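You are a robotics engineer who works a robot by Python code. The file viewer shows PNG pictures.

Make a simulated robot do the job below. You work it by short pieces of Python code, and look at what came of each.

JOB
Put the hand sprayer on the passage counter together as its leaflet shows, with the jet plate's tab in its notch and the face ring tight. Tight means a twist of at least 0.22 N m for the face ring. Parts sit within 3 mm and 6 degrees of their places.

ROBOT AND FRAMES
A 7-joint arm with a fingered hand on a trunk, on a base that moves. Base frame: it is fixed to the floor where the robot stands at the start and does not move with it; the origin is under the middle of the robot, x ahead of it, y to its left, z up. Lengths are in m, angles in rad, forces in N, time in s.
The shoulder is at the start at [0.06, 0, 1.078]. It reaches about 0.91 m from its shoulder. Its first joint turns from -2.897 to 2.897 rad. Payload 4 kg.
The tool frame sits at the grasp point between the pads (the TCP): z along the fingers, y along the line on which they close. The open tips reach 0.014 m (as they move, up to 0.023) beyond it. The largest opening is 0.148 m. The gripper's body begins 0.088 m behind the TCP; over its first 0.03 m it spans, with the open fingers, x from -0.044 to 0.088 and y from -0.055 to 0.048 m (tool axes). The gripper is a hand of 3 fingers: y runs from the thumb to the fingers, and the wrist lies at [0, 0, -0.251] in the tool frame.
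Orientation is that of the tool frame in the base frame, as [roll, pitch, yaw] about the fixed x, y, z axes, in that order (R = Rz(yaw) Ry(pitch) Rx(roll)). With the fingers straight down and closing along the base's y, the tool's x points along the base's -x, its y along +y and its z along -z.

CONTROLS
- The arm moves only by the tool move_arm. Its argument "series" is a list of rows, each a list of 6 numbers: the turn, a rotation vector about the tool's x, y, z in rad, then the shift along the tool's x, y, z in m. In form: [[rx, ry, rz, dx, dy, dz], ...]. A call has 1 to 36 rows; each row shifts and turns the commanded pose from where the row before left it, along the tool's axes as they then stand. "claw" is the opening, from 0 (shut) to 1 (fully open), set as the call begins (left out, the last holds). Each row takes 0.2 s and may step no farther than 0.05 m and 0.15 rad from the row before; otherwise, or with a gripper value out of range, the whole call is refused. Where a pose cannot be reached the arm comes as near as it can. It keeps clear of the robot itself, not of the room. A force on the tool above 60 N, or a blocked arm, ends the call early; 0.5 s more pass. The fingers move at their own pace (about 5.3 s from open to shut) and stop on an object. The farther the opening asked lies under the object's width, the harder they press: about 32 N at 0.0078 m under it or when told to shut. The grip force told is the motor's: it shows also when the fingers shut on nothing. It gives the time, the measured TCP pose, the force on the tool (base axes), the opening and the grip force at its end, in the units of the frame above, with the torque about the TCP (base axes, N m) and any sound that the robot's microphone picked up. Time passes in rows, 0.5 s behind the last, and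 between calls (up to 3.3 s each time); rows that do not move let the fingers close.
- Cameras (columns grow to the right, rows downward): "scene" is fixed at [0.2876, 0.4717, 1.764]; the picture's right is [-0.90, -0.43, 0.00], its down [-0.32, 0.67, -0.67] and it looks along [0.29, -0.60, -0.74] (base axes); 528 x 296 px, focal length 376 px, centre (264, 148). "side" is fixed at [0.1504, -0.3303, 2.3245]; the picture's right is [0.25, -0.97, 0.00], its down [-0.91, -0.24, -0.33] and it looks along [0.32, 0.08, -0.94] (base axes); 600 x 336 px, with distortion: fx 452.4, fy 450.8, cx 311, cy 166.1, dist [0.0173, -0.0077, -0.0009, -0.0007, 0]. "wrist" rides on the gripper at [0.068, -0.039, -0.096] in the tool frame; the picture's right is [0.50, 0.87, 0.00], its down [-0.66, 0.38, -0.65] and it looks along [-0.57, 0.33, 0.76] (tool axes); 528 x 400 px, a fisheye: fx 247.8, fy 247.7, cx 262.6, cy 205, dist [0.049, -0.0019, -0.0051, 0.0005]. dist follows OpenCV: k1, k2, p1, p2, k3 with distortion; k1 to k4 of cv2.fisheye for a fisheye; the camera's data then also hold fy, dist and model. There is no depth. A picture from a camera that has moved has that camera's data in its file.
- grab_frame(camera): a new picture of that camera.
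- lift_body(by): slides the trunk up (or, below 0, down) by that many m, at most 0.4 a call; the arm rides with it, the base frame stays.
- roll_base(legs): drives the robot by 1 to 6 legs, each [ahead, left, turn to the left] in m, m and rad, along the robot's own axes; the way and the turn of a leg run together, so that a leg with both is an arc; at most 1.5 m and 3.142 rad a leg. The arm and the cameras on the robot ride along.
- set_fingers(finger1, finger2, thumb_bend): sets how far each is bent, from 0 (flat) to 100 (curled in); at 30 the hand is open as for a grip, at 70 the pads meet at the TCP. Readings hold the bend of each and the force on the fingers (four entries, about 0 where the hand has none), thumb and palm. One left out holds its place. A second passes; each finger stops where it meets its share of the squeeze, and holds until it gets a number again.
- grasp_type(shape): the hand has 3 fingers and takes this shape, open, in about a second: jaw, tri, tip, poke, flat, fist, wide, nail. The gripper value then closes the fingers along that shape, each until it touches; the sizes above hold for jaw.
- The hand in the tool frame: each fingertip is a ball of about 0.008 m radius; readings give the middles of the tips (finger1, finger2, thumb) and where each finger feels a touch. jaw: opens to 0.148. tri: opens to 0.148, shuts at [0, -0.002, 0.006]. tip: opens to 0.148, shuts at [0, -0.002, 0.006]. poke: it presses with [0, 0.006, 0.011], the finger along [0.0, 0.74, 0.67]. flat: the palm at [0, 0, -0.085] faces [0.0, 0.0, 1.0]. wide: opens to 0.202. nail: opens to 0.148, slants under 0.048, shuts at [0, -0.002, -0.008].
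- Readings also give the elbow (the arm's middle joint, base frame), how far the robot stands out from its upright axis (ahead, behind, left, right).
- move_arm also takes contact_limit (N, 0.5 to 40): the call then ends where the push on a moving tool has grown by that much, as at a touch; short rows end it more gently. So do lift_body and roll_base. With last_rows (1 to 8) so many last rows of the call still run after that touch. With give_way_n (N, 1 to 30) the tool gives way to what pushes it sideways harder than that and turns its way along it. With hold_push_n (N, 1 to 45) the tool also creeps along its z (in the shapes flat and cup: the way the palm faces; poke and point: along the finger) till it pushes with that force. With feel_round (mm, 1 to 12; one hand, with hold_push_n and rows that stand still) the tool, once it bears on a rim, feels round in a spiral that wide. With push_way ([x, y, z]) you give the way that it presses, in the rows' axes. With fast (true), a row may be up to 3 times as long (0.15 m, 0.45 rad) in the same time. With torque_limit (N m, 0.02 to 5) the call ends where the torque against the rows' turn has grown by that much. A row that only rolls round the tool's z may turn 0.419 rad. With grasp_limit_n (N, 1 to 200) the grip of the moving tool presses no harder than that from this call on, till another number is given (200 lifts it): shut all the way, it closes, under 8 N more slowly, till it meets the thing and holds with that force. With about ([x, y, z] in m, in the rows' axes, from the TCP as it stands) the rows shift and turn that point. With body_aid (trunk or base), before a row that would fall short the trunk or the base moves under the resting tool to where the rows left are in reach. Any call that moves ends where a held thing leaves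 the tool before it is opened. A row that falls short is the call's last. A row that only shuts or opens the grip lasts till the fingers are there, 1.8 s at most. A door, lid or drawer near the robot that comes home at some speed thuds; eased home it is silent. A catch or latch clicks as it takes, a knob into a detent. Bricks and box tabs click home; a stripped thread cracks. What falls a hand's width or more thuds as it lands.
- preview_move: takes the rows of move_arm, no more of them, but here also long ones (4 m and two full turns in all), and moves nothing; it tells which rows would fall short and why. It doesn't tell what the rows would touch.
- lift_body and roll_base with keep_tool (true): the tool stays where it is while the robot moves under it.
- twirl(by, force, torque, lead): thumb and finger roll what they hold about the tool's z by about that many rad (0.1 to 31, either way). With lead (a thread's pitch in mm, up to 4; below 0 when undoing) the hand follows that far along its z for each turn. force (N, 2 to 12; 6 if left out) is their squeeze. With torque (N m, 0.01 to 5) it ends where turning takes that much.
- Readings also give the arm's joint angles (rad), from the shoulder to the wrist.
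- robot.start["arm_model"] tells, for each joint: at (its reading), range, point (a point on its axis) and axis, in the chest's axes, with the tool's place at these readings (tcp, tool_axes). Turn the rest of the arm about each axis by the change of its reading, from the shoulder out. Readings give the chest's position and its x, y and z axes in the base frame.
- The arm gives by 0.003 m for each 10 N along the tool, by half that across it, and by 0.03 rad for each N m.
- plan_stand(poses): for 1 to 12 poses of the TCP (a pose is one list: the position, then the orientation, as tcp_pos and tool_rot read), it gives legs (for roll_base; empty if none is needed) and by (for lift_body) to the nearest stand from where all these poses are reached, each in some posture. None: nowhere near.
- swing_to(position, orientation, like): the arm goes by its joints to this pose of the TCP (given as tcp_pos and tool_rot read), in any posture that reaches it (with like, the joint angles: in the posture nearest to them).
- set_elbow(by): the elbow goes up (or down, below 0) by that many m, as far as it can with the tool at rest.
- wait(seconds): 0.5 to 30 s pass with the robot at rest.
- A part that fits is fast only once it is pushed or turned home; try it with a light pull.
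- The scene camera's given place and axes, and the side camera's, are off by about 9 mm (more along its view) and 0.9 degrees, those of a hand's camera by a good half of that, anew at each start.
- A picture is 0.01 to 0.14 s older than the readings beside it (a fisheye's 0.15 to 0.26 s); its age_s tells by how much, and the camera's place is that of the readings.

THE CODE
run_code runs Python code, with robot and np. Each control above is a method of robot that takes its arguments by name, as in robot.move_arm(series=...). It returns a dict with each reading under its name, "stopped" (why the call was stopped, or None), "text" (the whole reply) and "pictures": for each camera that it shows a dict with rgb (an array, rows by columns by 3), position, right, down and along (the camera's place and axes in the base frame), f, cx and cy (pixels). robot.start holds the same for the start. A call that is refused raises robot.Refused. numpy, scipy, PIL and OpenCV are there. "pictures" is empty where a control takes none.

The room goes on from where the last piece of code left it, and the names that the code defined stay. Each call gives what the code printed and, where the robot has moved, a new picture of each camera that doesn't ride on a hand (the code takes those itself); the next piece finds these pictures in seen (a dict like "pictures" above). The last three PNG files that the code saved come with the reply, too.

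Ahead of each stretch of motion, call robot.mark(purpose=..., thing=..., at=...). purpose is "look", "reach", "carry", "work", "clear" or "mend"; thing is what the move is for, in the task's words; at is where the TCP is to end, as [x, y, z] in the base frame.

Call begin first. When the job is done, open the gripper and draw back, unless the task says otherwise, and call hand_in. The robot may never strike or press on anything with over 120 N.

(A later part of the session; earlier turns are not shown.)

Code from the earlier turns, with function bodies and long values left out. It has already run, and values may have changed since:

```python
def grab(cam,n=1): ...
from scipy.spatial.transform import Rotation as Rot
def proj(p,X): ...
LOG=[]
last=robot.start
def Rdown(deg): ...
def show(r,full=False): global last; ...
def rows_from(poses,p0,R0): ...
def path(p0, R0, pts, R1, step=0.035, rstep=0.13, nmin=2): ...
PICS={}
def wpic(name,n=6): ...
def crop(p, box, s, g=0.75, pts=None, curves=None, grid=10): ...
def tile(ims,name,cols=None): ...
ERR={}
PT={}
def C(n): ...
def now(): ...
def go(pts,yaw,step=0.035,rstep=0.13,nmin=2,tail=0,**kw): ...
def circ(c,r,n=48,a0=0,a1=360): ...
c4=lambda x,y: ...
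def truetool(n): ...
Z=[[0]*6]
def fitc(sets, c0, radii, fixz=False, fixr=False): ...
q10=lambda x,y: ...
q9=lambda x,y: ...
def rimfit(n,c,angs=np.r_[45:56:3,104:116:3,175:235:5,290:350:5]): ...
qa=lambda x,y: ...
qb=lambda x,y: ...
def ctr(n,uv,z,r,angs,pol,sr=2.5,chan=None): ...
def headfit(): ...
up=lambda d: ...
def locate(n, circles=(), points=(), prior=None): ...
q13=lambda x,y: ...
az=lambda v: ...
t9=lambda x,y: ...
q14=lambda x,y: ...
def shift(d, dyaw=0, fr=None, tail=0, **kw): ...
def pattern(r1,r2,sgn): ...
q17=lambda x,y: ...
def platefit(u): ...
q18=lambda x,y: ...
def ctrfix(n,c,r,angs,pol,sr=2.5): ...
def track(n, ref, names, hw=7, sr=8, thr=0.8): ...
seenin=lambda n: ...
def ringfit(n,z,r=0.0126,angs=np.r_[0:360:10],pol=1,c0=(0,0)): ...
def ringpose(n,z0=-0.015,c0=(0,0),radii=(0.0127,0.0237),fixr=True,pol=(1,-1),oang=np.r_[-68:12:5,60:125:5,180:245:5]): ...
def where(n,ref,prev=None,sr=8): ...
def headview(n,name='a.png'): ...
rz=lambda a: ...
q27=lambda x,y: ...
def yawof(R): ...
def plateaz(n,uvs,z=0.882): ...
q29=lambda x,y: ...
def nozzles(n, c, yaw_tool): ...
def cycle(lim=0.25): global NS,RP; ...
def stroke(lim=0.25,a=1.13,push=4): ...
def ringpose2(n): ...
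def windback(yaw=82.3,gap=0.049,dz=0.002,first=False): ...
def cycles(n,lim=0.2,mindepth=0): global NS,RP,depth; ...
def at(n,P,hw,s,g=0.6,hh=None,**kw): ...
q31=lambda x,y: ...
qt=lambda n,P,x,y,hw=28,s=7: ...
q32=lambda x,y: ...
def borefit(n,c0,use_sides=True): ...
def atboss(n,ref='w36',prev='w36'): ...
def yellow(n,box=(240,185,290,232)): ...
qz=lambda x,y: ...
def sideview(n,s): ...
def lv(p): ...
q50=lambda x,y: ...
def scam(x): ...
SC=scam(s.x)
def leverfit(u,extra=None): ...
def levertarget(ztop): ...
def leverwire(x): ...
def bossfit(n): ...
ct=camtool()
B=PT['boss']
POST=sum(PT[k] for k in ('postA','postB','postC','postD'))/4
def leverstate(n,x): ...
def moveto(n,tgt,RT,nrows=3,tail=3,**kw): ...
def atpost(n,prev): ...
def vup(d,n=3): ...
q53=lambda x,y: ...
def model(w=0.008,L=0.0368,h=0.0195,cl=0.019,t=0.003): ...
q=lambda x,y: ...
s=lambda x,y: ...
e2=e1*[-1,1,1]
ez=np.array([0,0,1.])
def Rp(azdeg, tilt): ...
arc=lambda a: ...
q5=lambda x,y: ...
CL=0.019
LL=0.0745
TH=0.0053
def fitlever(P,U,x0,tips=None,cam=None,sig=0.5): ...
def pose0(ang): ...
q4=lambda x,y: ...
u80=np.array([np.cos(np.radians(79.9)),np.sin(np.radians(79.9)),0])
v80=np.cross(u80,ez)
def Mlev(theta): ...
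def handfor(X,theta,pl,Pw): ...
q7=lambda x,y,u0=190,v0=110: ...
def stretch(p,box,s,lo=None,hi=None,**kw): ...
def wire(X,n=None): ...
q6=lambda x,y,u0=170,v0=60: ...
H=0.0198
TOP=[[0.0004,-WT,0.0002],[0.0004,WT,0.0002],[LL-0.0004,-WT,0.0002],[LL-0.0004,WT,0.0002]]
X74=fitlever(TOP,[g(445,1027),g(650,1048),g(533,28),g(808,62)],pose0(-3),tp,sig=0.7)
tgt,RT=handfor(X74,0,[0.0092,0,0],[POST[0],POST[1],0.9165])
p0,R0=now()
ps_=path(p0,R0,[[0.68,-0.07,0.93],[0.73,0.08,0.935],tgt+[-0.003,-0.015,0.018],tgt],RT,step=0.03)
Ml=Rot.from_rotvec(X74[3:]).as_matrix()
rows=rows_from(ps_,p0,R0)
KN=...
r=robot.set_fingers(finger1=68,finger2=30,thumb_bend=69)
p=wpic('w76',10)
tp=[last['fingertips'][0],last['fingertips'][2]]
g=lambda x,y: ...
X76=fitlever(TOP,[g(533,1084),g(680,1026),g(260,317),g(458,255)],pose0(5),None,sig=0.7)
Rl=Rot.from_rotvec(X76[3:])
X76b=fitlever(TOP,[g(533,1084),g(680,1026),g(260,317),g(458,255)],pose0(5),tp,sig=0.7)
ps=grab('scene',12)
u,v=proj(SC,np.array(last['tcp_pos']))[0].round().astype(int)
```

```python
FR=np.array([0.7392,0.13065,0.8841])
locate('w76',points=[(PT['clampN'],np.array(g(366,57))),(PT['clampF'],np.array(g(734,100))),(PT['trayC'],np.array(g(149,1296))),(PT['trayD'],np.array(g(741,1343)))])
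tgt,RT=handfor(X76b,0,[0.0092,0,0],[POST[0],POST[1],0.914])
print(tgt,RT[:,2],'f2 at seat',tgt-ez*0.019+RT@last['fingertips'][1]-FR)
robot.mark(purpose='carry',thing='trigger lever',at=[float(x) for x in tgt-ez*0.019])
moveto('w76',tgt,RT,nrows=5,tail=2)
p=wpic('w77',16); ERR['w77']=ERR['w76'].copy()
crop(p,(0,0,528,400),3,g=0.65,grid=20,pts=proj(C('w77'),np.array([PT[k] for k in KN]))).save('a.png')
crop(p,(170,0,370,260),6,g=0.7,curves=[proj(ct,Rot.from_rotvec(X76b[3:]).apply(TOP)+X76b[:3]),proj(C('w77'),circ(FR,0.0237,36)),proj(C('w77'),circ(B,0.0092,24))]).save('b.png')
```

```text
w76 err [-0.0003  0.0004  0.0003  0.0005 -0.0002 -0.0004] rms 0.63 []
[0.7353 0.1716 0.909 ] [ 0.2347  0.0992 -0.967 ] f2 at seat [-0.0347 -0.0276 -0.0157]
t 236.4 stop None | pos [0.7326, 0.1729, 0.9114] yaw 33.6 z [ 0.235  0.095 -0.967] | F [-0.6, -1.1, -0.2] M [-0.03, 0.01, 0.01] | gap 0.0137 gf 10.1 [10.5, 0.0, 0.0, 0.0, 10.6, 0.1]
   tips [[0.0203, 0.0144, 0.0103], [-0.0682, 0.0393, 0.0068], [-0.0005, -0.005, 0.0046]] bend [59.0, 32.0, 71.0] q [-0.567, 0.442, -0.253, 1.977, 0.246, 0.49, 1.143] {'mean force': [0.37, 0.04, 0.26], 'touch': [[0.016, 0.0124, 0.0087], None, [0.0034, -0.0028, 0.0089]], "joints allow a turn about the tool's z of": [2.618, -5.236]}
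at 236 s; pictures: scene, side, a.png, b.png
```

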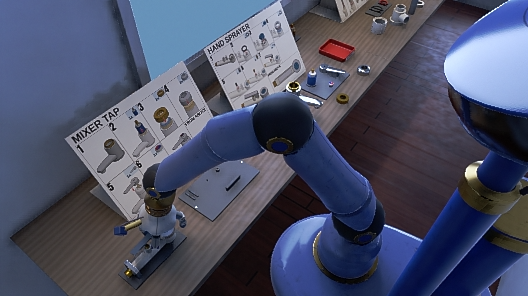

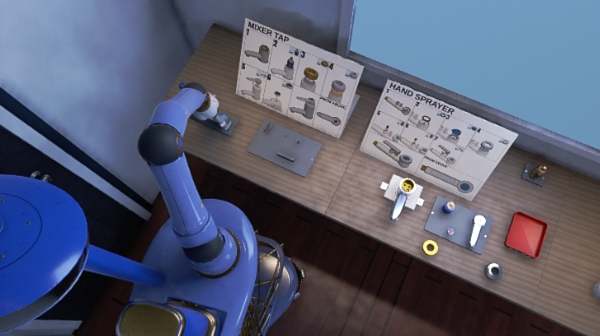

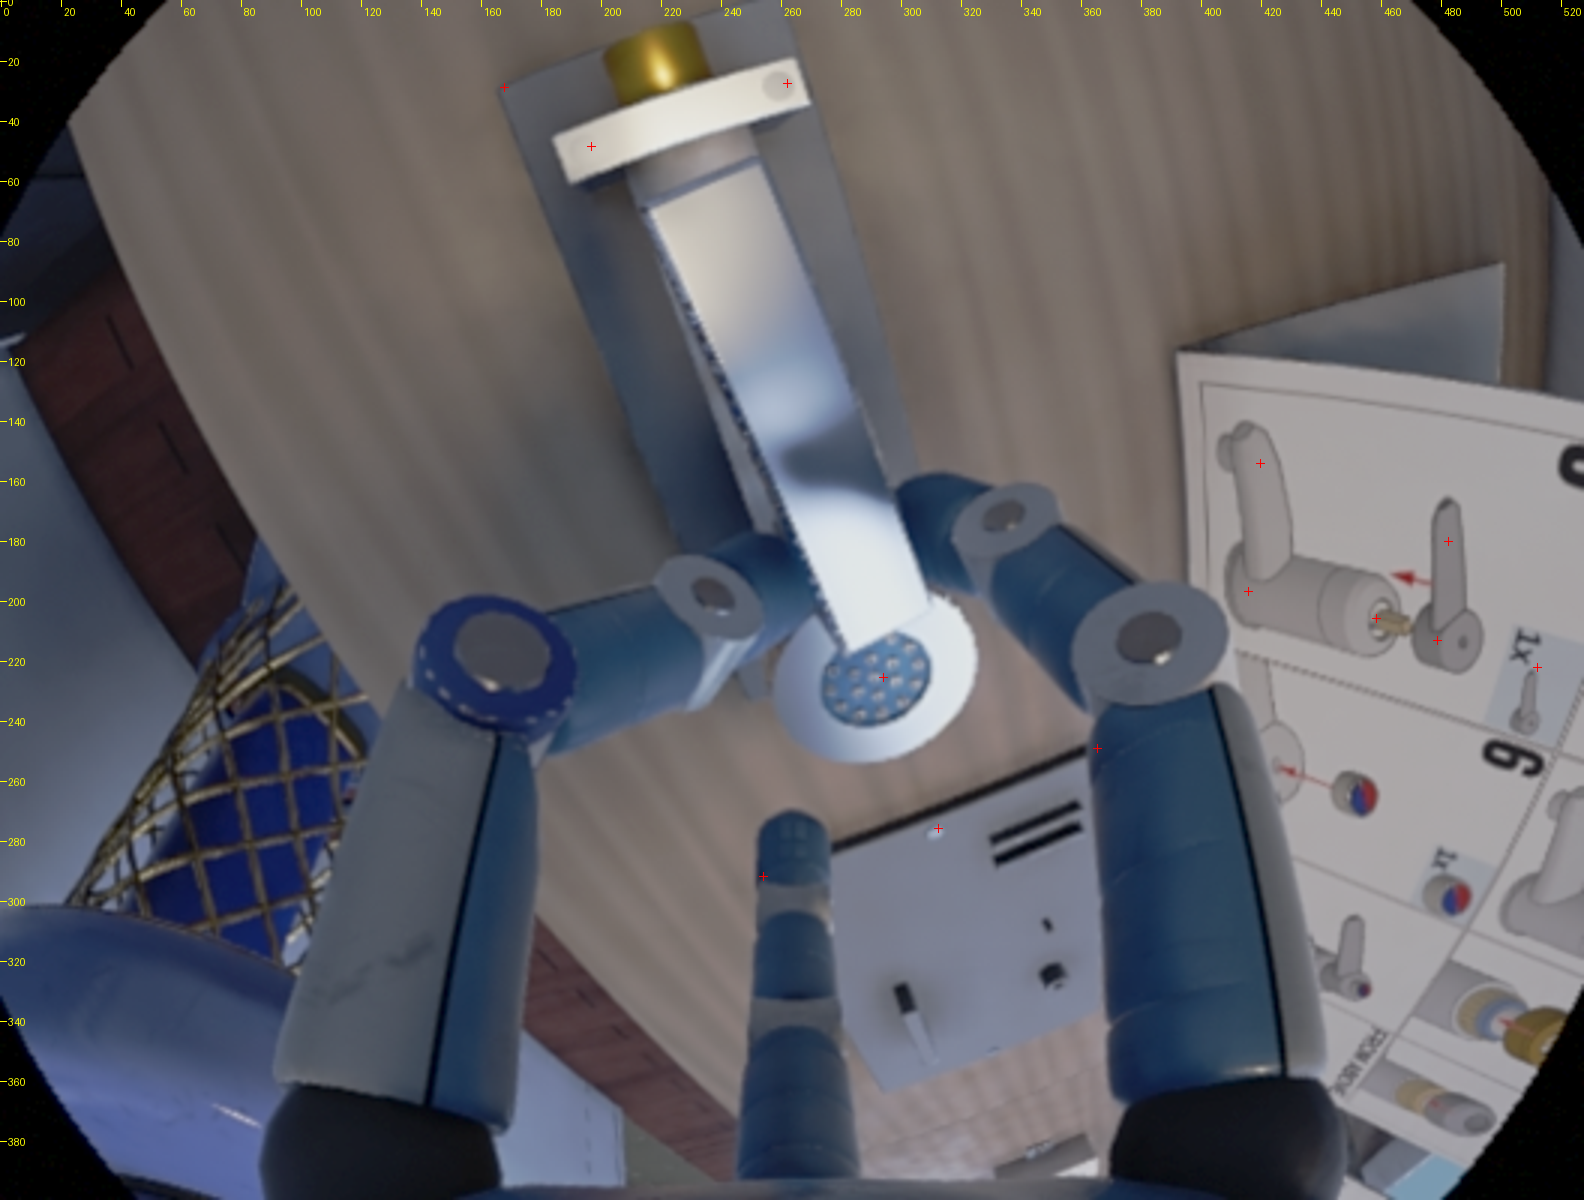

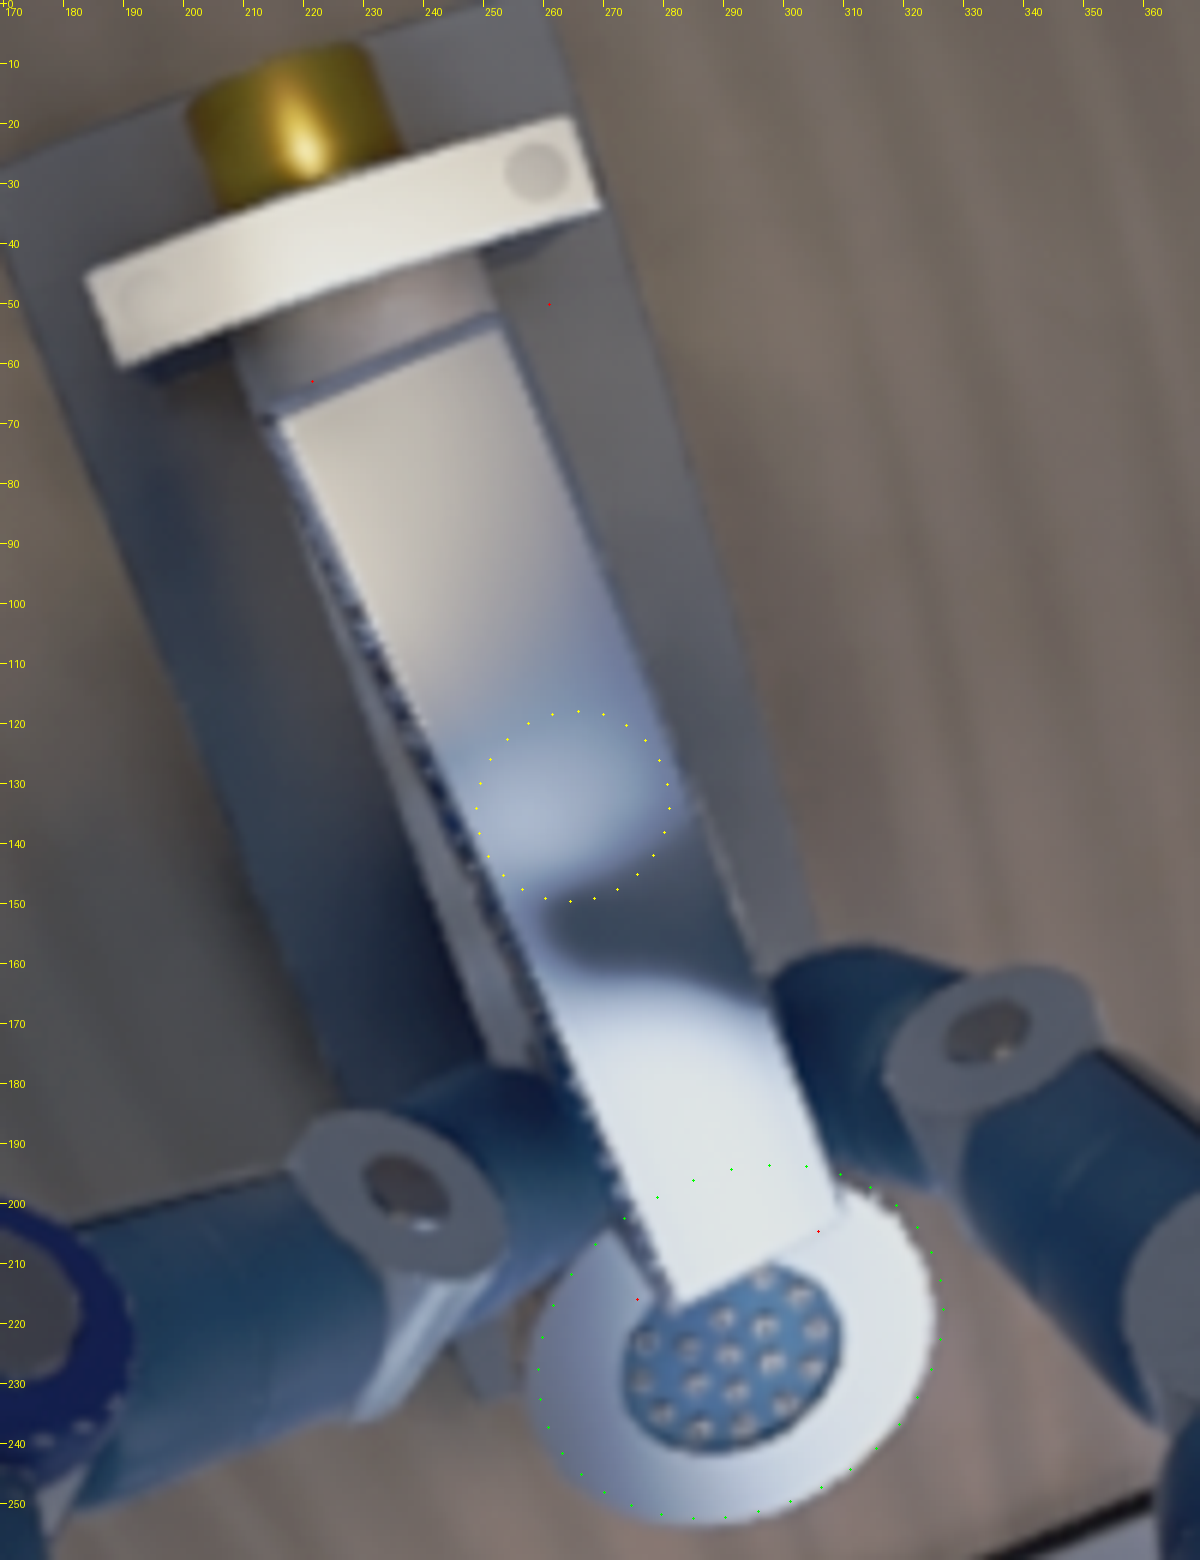

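```python
g=lambda x,y:q6(x,y,170,0)
pts=[(PT['clampN'],np.array(g(147,298))),(PT['clampF'],np.array(g(536,172))),(PT['screwL'],np.array(c4(935,833))),(PT['bpc'],np.array(c4(497,90))),(FR,np.array(g(732,1358)))]
locate('w77',points=pts)
locate('w77',[(FR,0.0237,np.r_[160:380:8],0)],pts[:4])
tp=[last['fingertips'][0],last['fingertips'][2]]
U77=[g(672,1315),g(848,1222),g(270,414),g(501,318)]
X77=fitlever(TOP,U77,X76,None,sig=0.7)
X77b=fitlever(TOP,U77,X76,tp,sig=0.7)
BF=np.array([u80,v80,ez])
def lstate(n,X):
    p,R=truetool(n); M=R@Rot.from_rotvec(X[3:]).as_matrix(); o=p+R@X[:3]
    print('rot (roll,pitch,yaw)',np.degrees(Rot.from_matrix(Mlev(0).T@M).as_rotvec()).round(1),'mm: top',(BF@(o+M@[0.0092,0,0]-POST)*1e3).round(1),'foot',(BF@(o+M@[0.0092,0,H]-POST)*1e3).round(1),'free',(BF@(o+M@[LL,0,0]-POST)*1e3).round(1))
lstate('w77',X77); lstate('w77',X77b)
print('cam',BF@(C('w77')['position']-POST),'FR',BF@(FR-POST),'B',BF@(B-POST),'clamp',BF@((PT['clampN']+PT['clampF'])/2-POST))
tile([stretch(PICS['w77'],(195,40,265,110),12,grid=5,curves=[proj(ct,wire(X77b))]),stretch(PICS['w77'],(245,155,315,225),12,grid=5,curves=[proj(ct,wire(X77b)),proj(C('w77'),circ(FR,0.0237,72))])],'a.png')
```

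```text
w77 err [ 0.0013 -0.0001  0.0002  0.0015 -0.001  -0.0008] rms 0.73 []
w77 err [ 0.0012  0.     -0.0001  0.0014 -0.0014 -0.0023] rms 0.69 [24]
origin [ 0.0057  0.0155 -0.0046] sd [0.0003 0.0002 0.0005] [3.  2.  0.4] rms 0.37
 x axis (ec,ea,z) [ 0.9208 -0.3698  0.1237] angle 7.7  y axis [0.3156 0.8931 0.3207]
origin [ 0.0057  0.0154 -0.0047] sd [0.0003 0.0002 0.0005] [2.1 2.  0.3] rms 0.80
 x axis (ec,ea,z) [ 0.9194 -0.3705  0.1321] angle 8.2  y axis [0.3232 0.9029 0.2833]
 tips in lever frame [[0.0117, 0.0142, 0.0099], [0.0134, -0.0146, 0.0123]]
rot (roll,pitch,yaw) [ 5.8 -0.6 -4.3] mm: top [ 0.7  0.2 26.7] foot [ 0.5 -1.8  7. ] free [65.8 -4.6 26.3]
rot (roll,pitch,yaw) [ 3.6 -1.  -4.2] mm: top [ 0.8  0.2 26.7] foot [ 0.4 -1.   6.9] free [65.9 -4.6 25.7]
cam [ 0.0612 -0.013   0.126 ] FR [-0.041  -0.0002 -0.0053] B [ 0.0231 -0.0001 -0.009 ] clamp [ 0.0812 -0.     -0.0238]
at 236 s; pictures: a.png
```

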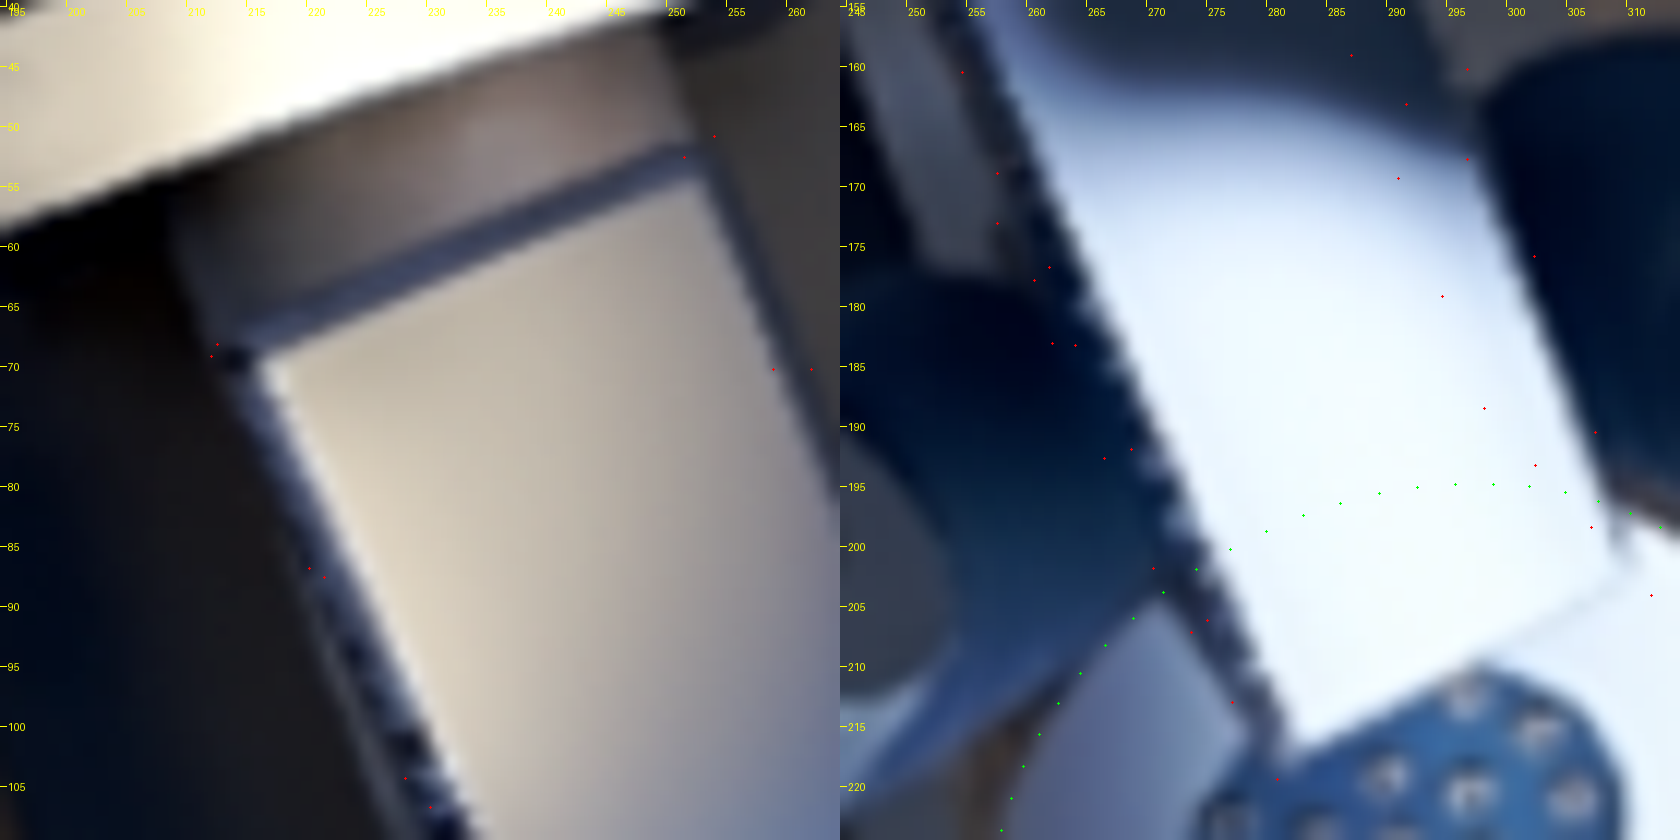

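```python
XL=0.7*X77b+0.3*X77
tgt,RT=handfor(XL,0,[0.0092,0,0],[POST[0],POST[1],0.8894+H+0.0025])
moveto('w77',tgt,RT,nrows=3,tail=3)
def atlev(n,prev):
    wpic(n,12); ERR[n]=ERR[prev].copy()
    pts=track(n,'w77',['clampN','clampF','screwL','bpc','m9_137_350','m9_60_455','m9_135_295','m9_140_460','m9_80_355','m9_135_385'])
    locate(n,points=pts); locate(n,[(FR,0.0237,np.r_[160:380:8],0)],pts)
    lstate(n,XL)
    crop(PICS[n],(160,0,360,290),5,g=0.7,curves=[proj(ct,Rot.from_rotvec(XL[3:]).apply(TOP)+XL[:3]),proj(C(n),circ(FR,0.0237,36)),proj(C(n),circ(B,0.0092,24))],pts=proj(C(n),np.array([PT['clampN'],PT['clampF'],FR]))).save('b.png')
atlev('w78','w77')
```

```text
t 237.7 stop None | pos [0.7322, 0.1724, 0.9044] yaw 30.1 z [ 0.313  0.078 -0.947] | F [-0.2, -0.9, 0.0] M [-0.03, 0.01, 0.03] | gap 0.0137 gf 10.6 [10.5, 0.0, 0.0, 0.0, 10.5, 0.0]
   tips [[0.0203, 0.0144, 0.0103], [-0.0682, 0.0393, 0.0068], [-0.0005, -0.005, 0.0046]] bend [59.0, 32.0, 71.0] q [-0.642, 0.435, -0.305, 2.044, 0.232, 0.365, 1.241] {'mean force': [-0.14, 0.04, -0.37], 'touch': [[0.0162, 0.0118, 0.0097], None, [0.004, -0.0028, 0.0083]], "joints allow a turn about the tool's z of": [2.618, -5.411]}
tracked 10 of 10
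w78 err [ 0.0006  0.0006 -0.0002 -0.0022  0.0001 -0.0016] rms 2.21 []
w78 err [ 0.0006  0.0007 -0.     -0.0022  0.0003 -0.002 ] rms 1.65 [28]
rot (roll,pitch,yaw) [ 0.1 -0.1 -0.3] mm: top [-0.  1. 22.] foot [-0.1  1.   2.2] free [65.3  0.7 21.9]
at 238 s; pictures: scene, side, b.png
```

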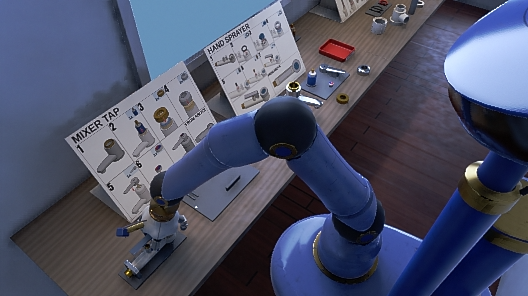

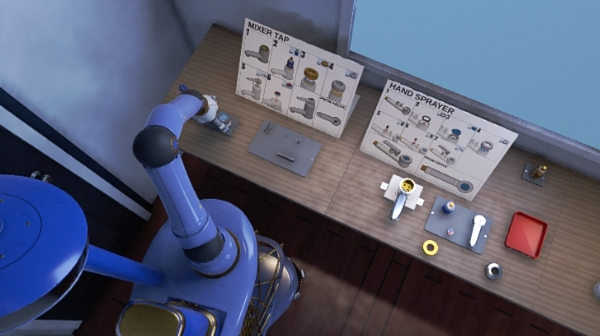

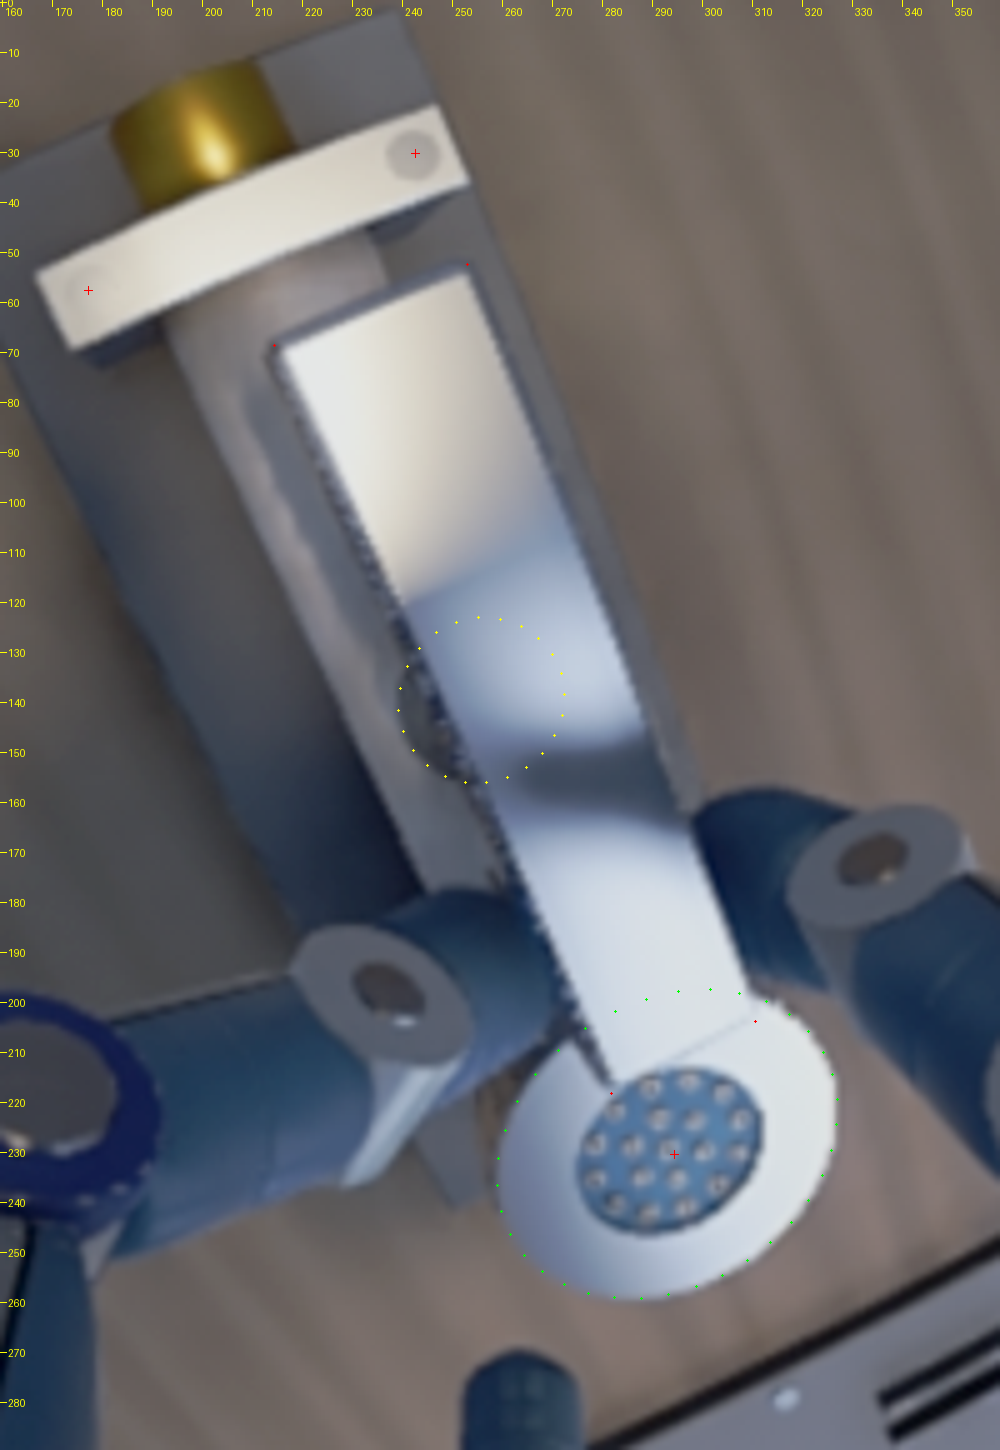

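```python
p,R=truetool('w78')
d0=-v80*0.001-u80*0.0002
ps_=[(p+d0-ez*0.0005,R)]+[(p+d0-ez*z,R) for z in (0.002,0.0045,0.0075,0.0105,0.013,0.0148,0.016,0.017,0.018)]
robot.mark(purpose='carry',thing='trigger lever',at=[float(x) for x in p+d0-ez*0.0165])
r=robot.move_arm(series=rows_from(ps_,p,R)+Z*2,contact_limit=5); show(r)
def atlev(n,prev):
    wpic(n,12); ERR[n]=ERR[prev].copy()
    pts=track(n,'w77',['clampN','clampF','screwL','bpc'])
    locate(n,points=pts); locate(n,[(FR,0.0237,np.r_[160:380:8],0)],pts)
    lstate(n,XL)
    crop(PICS[n],(160,0,360,290),5,g=0.7,curves=[proj(ct,Rot.from_rotvec(XL[3:]).apply(TOP)+XL[:3]),proj(C(n),circ(FR,0.0237,36)),proj(C(n),circ(B,0.0092,24))],pts=proj(C(n),np.array([PT['clampN'],PT['clampF'],FR]))).save('b.png')
atlev('w79','w78')
```

```text
t 240.3 stop stopped in row 10: the force on the tool changed by as much as was asked; the commanded pose now lies on the row's line, as far along as the tool got | pos [0.7331, 0.1732, 0.888] yaw 30.3 z [ 0.31   0.079 -0.947] | F [-1.0, 2.3, 2.1] M [0.0, -0.03, -0.03] | gap 0.0137 gf 8.9 [8.9, 0.0, 0.0, 0.0, 9.4, 0.1]
   tips [[0.0201, 0.0136, 0.0116], [-0.0682, 0.0393, 0.0068], [-0.0005, -0.005, 0.0046]] bend [59.0, 32.0, 70.0] q [-0.621, 0.468, -0.281, 2.054, 0.253, 0.319, 1.223] {'touch': [[0.0172, 0.0106, 0.0094], None, [0.0047, -0.0037, 0.0078]], "joints allow a turn about the tool's z of": [2.618, -5.411], 'heard': 'snap', 'stopped in row 10': "the force on the tool changed by as much as was asked; the commanded pose now lies on the row's line, as far along as the tool got"}
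tracked 4 of 4
w79 err [ 0.0008 -0.0005 -0.0003 -0.0013 -0.0002 -0.0024] rms 0.71 []
w79 err [ 0.0006 -0.0004 -0.0001 -0.0014 -0.001  -0.004 ] rms 1.06 [27]
rot (roll,pitch,yaw) [ 0.1 -0.1 -0.3] mm: top [0.6 0.2 5.7] foot [  0.6   0.2 -14.1] free [65.9 -0.1  5.6]
at 240 s; pictures: scene, side, b.png
```

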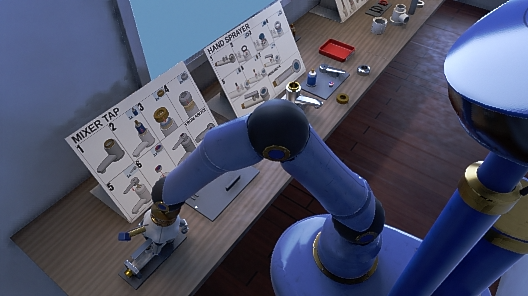

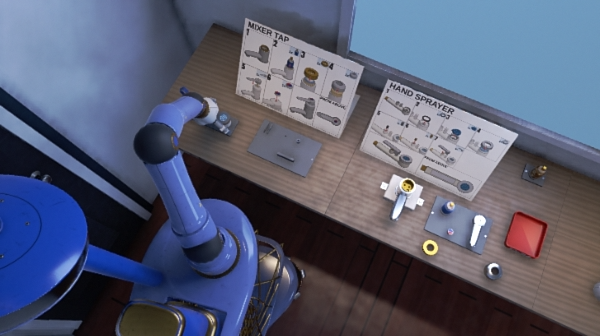

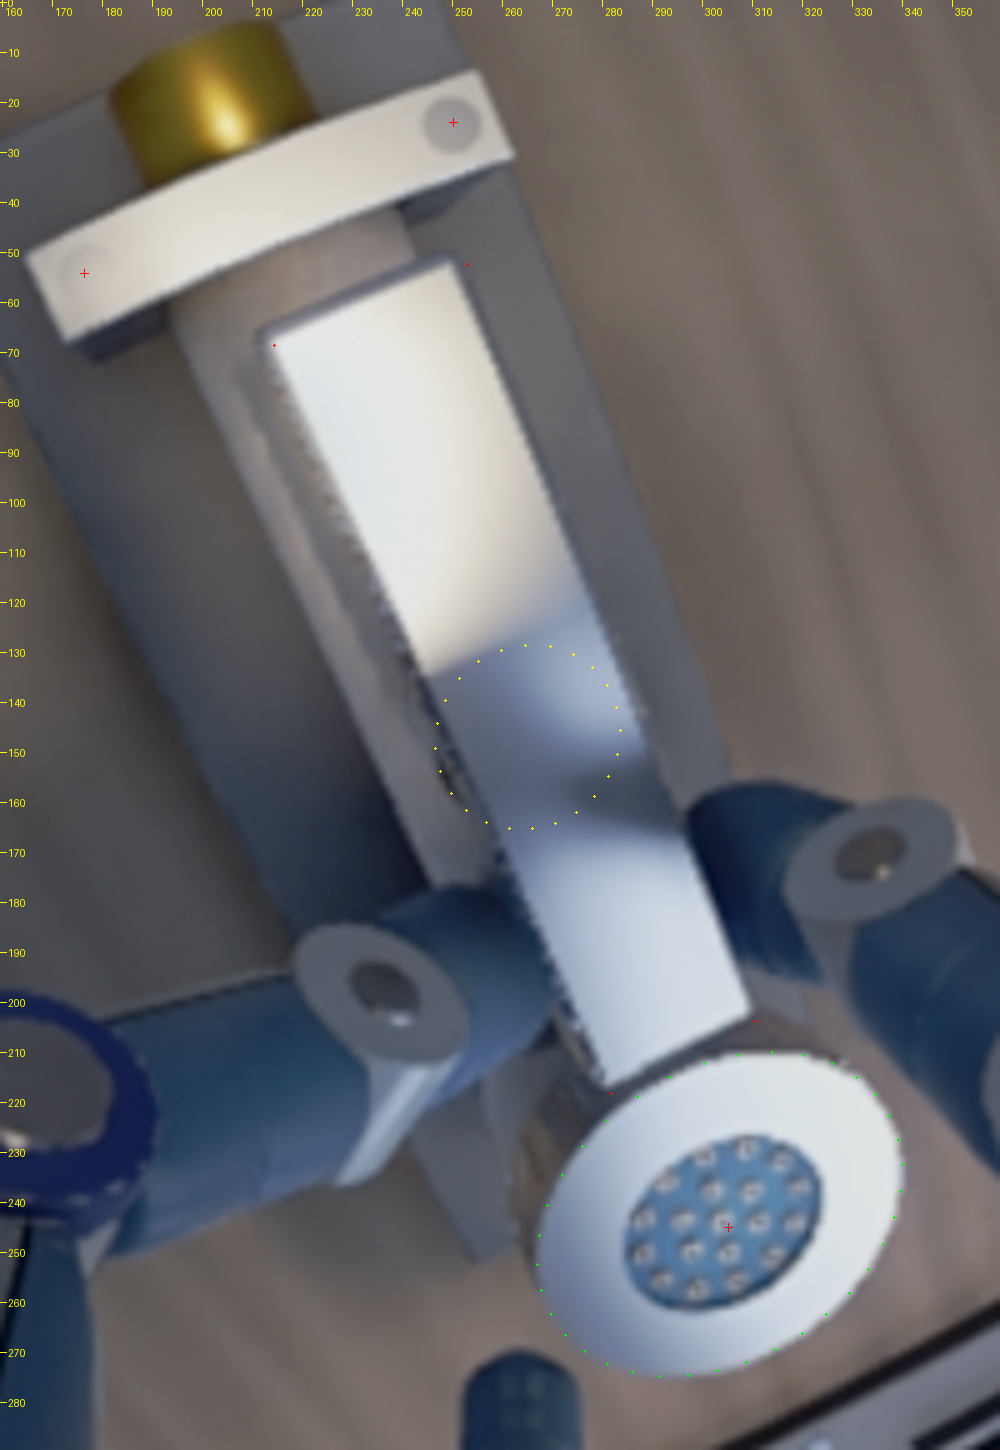

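```python
print([(l['clock'],l['heard']) for l in LOG if 'heard' in l])
p,R=truetool('w79')
robot.mark(purpose='work',thing='trigger lever',at=[float(x) for x in p+ez*0.002])
ps_=[(p+ez*z,R) for z in (0.0007,0.0014,0.002,0.0026,0.0032)]
r=robot.move_arm(series=rows_from(ps_,p,R)+Z*3,contact_limit=5); show(r)
atlev('w80','w79')
```

```text
[(200.8, 'thud'), (240.3, 'snap')]
t 242.0 stop stopped in row 6: the force on the tool changed by as much as was asked; the commanded pose now lies on the row's line, as far along as the tool got | pos [0.7324, 0.1725, 0.8885] yaw 30.2 z [ 0.308  0.078 -0.948] | F [0.0, 1.8, -0.9] M [0.01, 0.02, 0.0] | gap 0.0136 gf 10.1 [10.0, 0.0, 0.0, 0.0, 10.4, 0.0]
   tips [[0.0216, 0.0132, 0.0113], [-0.0682, 0.0393, 0.0068], [-0.0002, -0.005, 0.0031]] bend [59.0, 32.0, 70.0] q [-0.623, 0.466, -0.283, 2.054, 0.251, 0.323, 1.225] {'touch': [[0.0177, 0.0093, 0.0087], None, [0.0047, -0.0032, 0.0079]], "joints allow a turn about the tool's z of": [2.618, -5.411], 'stopped in row 6': "the force on the tool changed by as much as was asked; the commanded pose now lies on the row's line, as far along as the tool got"}
tracked 4 of 4
w80 err [ 0.0011  0.0008 -0.0003 -0.0007 -0.0002 -0.0033] rms 0.7 []
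w80 err [ 0.0009  0.0009 -0.0002 -0.0009 -0.0011 -0.0048] rms 1.05 [28]
rot (roll,pitch,yaw) [ 0.2 -0.  -0.2] mm: top [ 0.  -0.   6.3] foot [ -0.   -0.1 -13.5] free [65.3 -0.3  6.3]
at 242 s; pictures: scene, side, b.png
```

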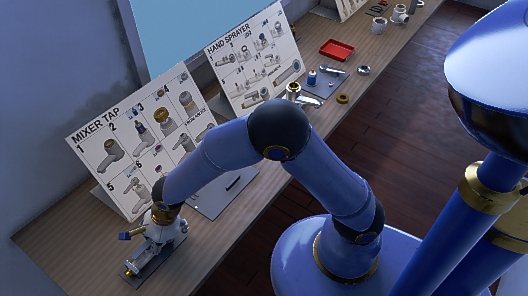

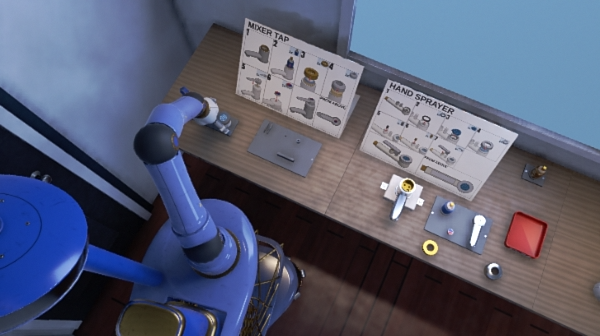

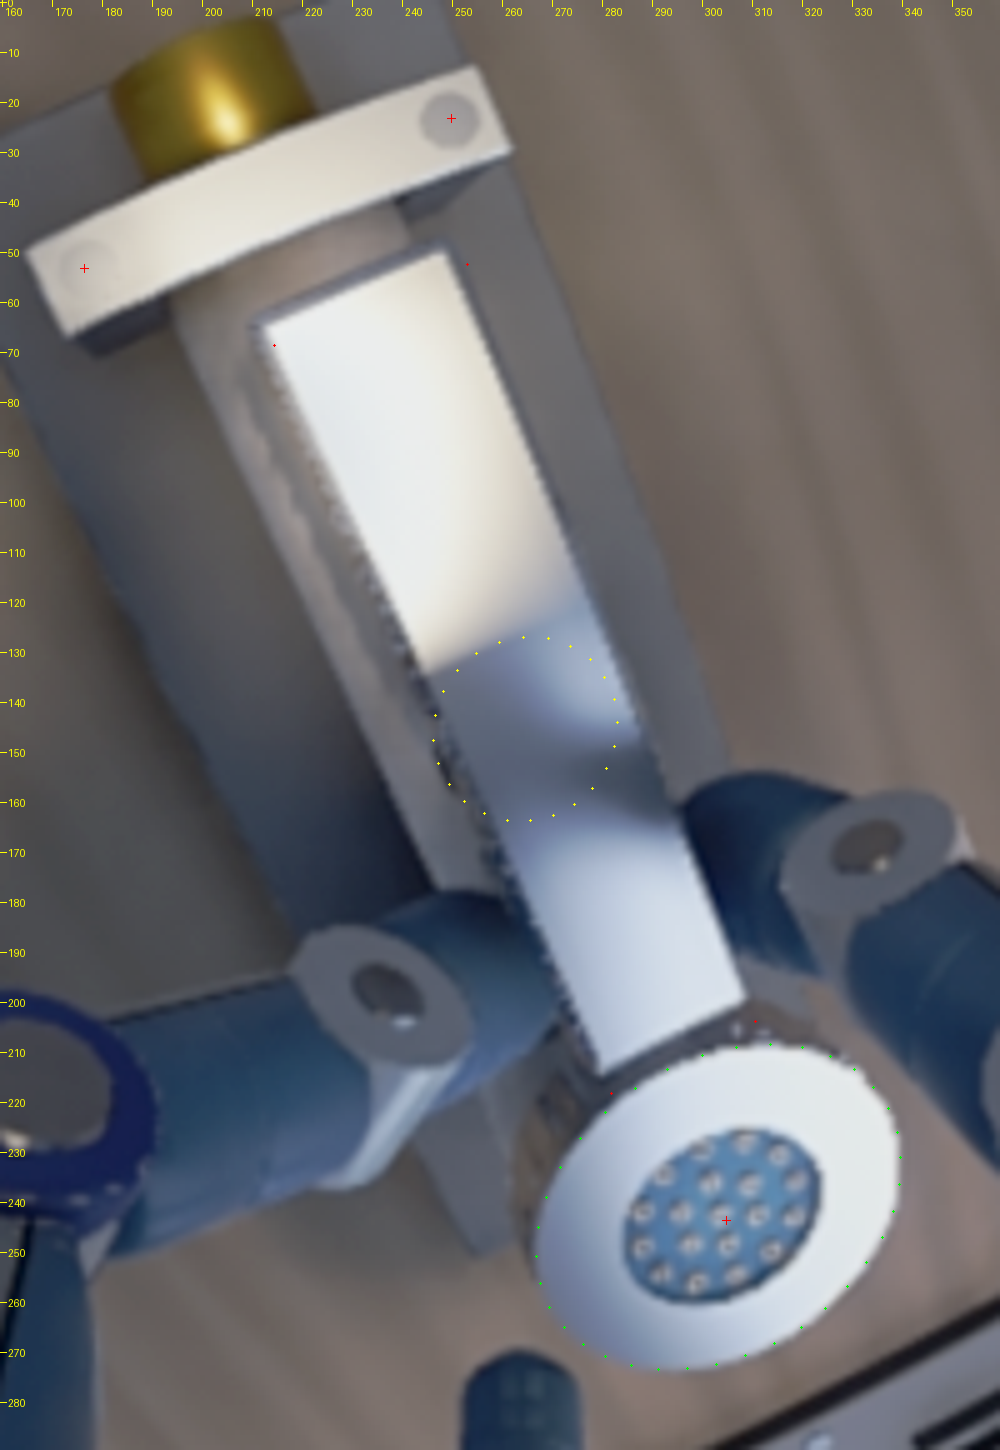

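```python
robot.mark(purpose='clear',thing='trigger lever',at=[0.66,0.19,0.96])
r=robot.set_fingers(finger1=52,thumb_bend=60); show(r)
if max(last['finger forces'])<0.6:
    p0,R0=now()
    go([p0+[0,0,0.04],p0+[-0.03,0.008,0.055],[0.675,0.19,0.94]],Rdown(62),step=0.02,tail=1)
p=wpic('w81',12); ERR['w81']=np.zeros(6)
crop(p,(0,0,528,400),3,g=0.65,grid=20).save('a.png')
at('w81',B,70,8,g=0.7).save('b.png')
```

```text
t 243.2 stop None | pos [0.7325, 0.1722, 0.8887] yaw 30.3 z [ 0.311  0.078 -0.947] | F [0.4, -1.0, 0.3] M [-0.01, 0.02, 0.03] | gap 0.0436 gf 0.1 [0.0, 0.0, 0.1, 0.1, 0.0, 0.0]
   tips [[0.0352, 0.0207, 0.0066], [-0.071, 0.0417, 0.0067], [-0.0003, -0.026, 0.0048]] bend [52.0, 30.0, 60.0] q [-0.621, 0.466, -0.283, 2.054, 0.251, 0.323, 1.223] {'mean force': [0.16, 0.0, -0.19]}
t 245.1 stop None | pos [0.6753, 0.1904, 0.9426] yaw 62.0 z [ 0.     0.004 -1.   ] | F [0.4, 0.4, 0.3] M [-0.03, 0.0, -0.02] | gap 0.0439 gf 0.0 [0.0, 0.0, 0.0, 0.1, 0.1, 0.0]
   tips [[0.0366, 0.0207, 0.006], [-0.071, 0.0417, 0.0067], [-0.0003, -0.026, 0.0048]] bend [52.0, 30.0, 60.0] q [-0.583, 0.403, -0.169, 1.876, 0.091, 0.867, 0.862] {"joints allow a turn about the tool's z of": [2.967, -4.887]}
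at 245 s; pictures: scene, side, a.png, b.png
```

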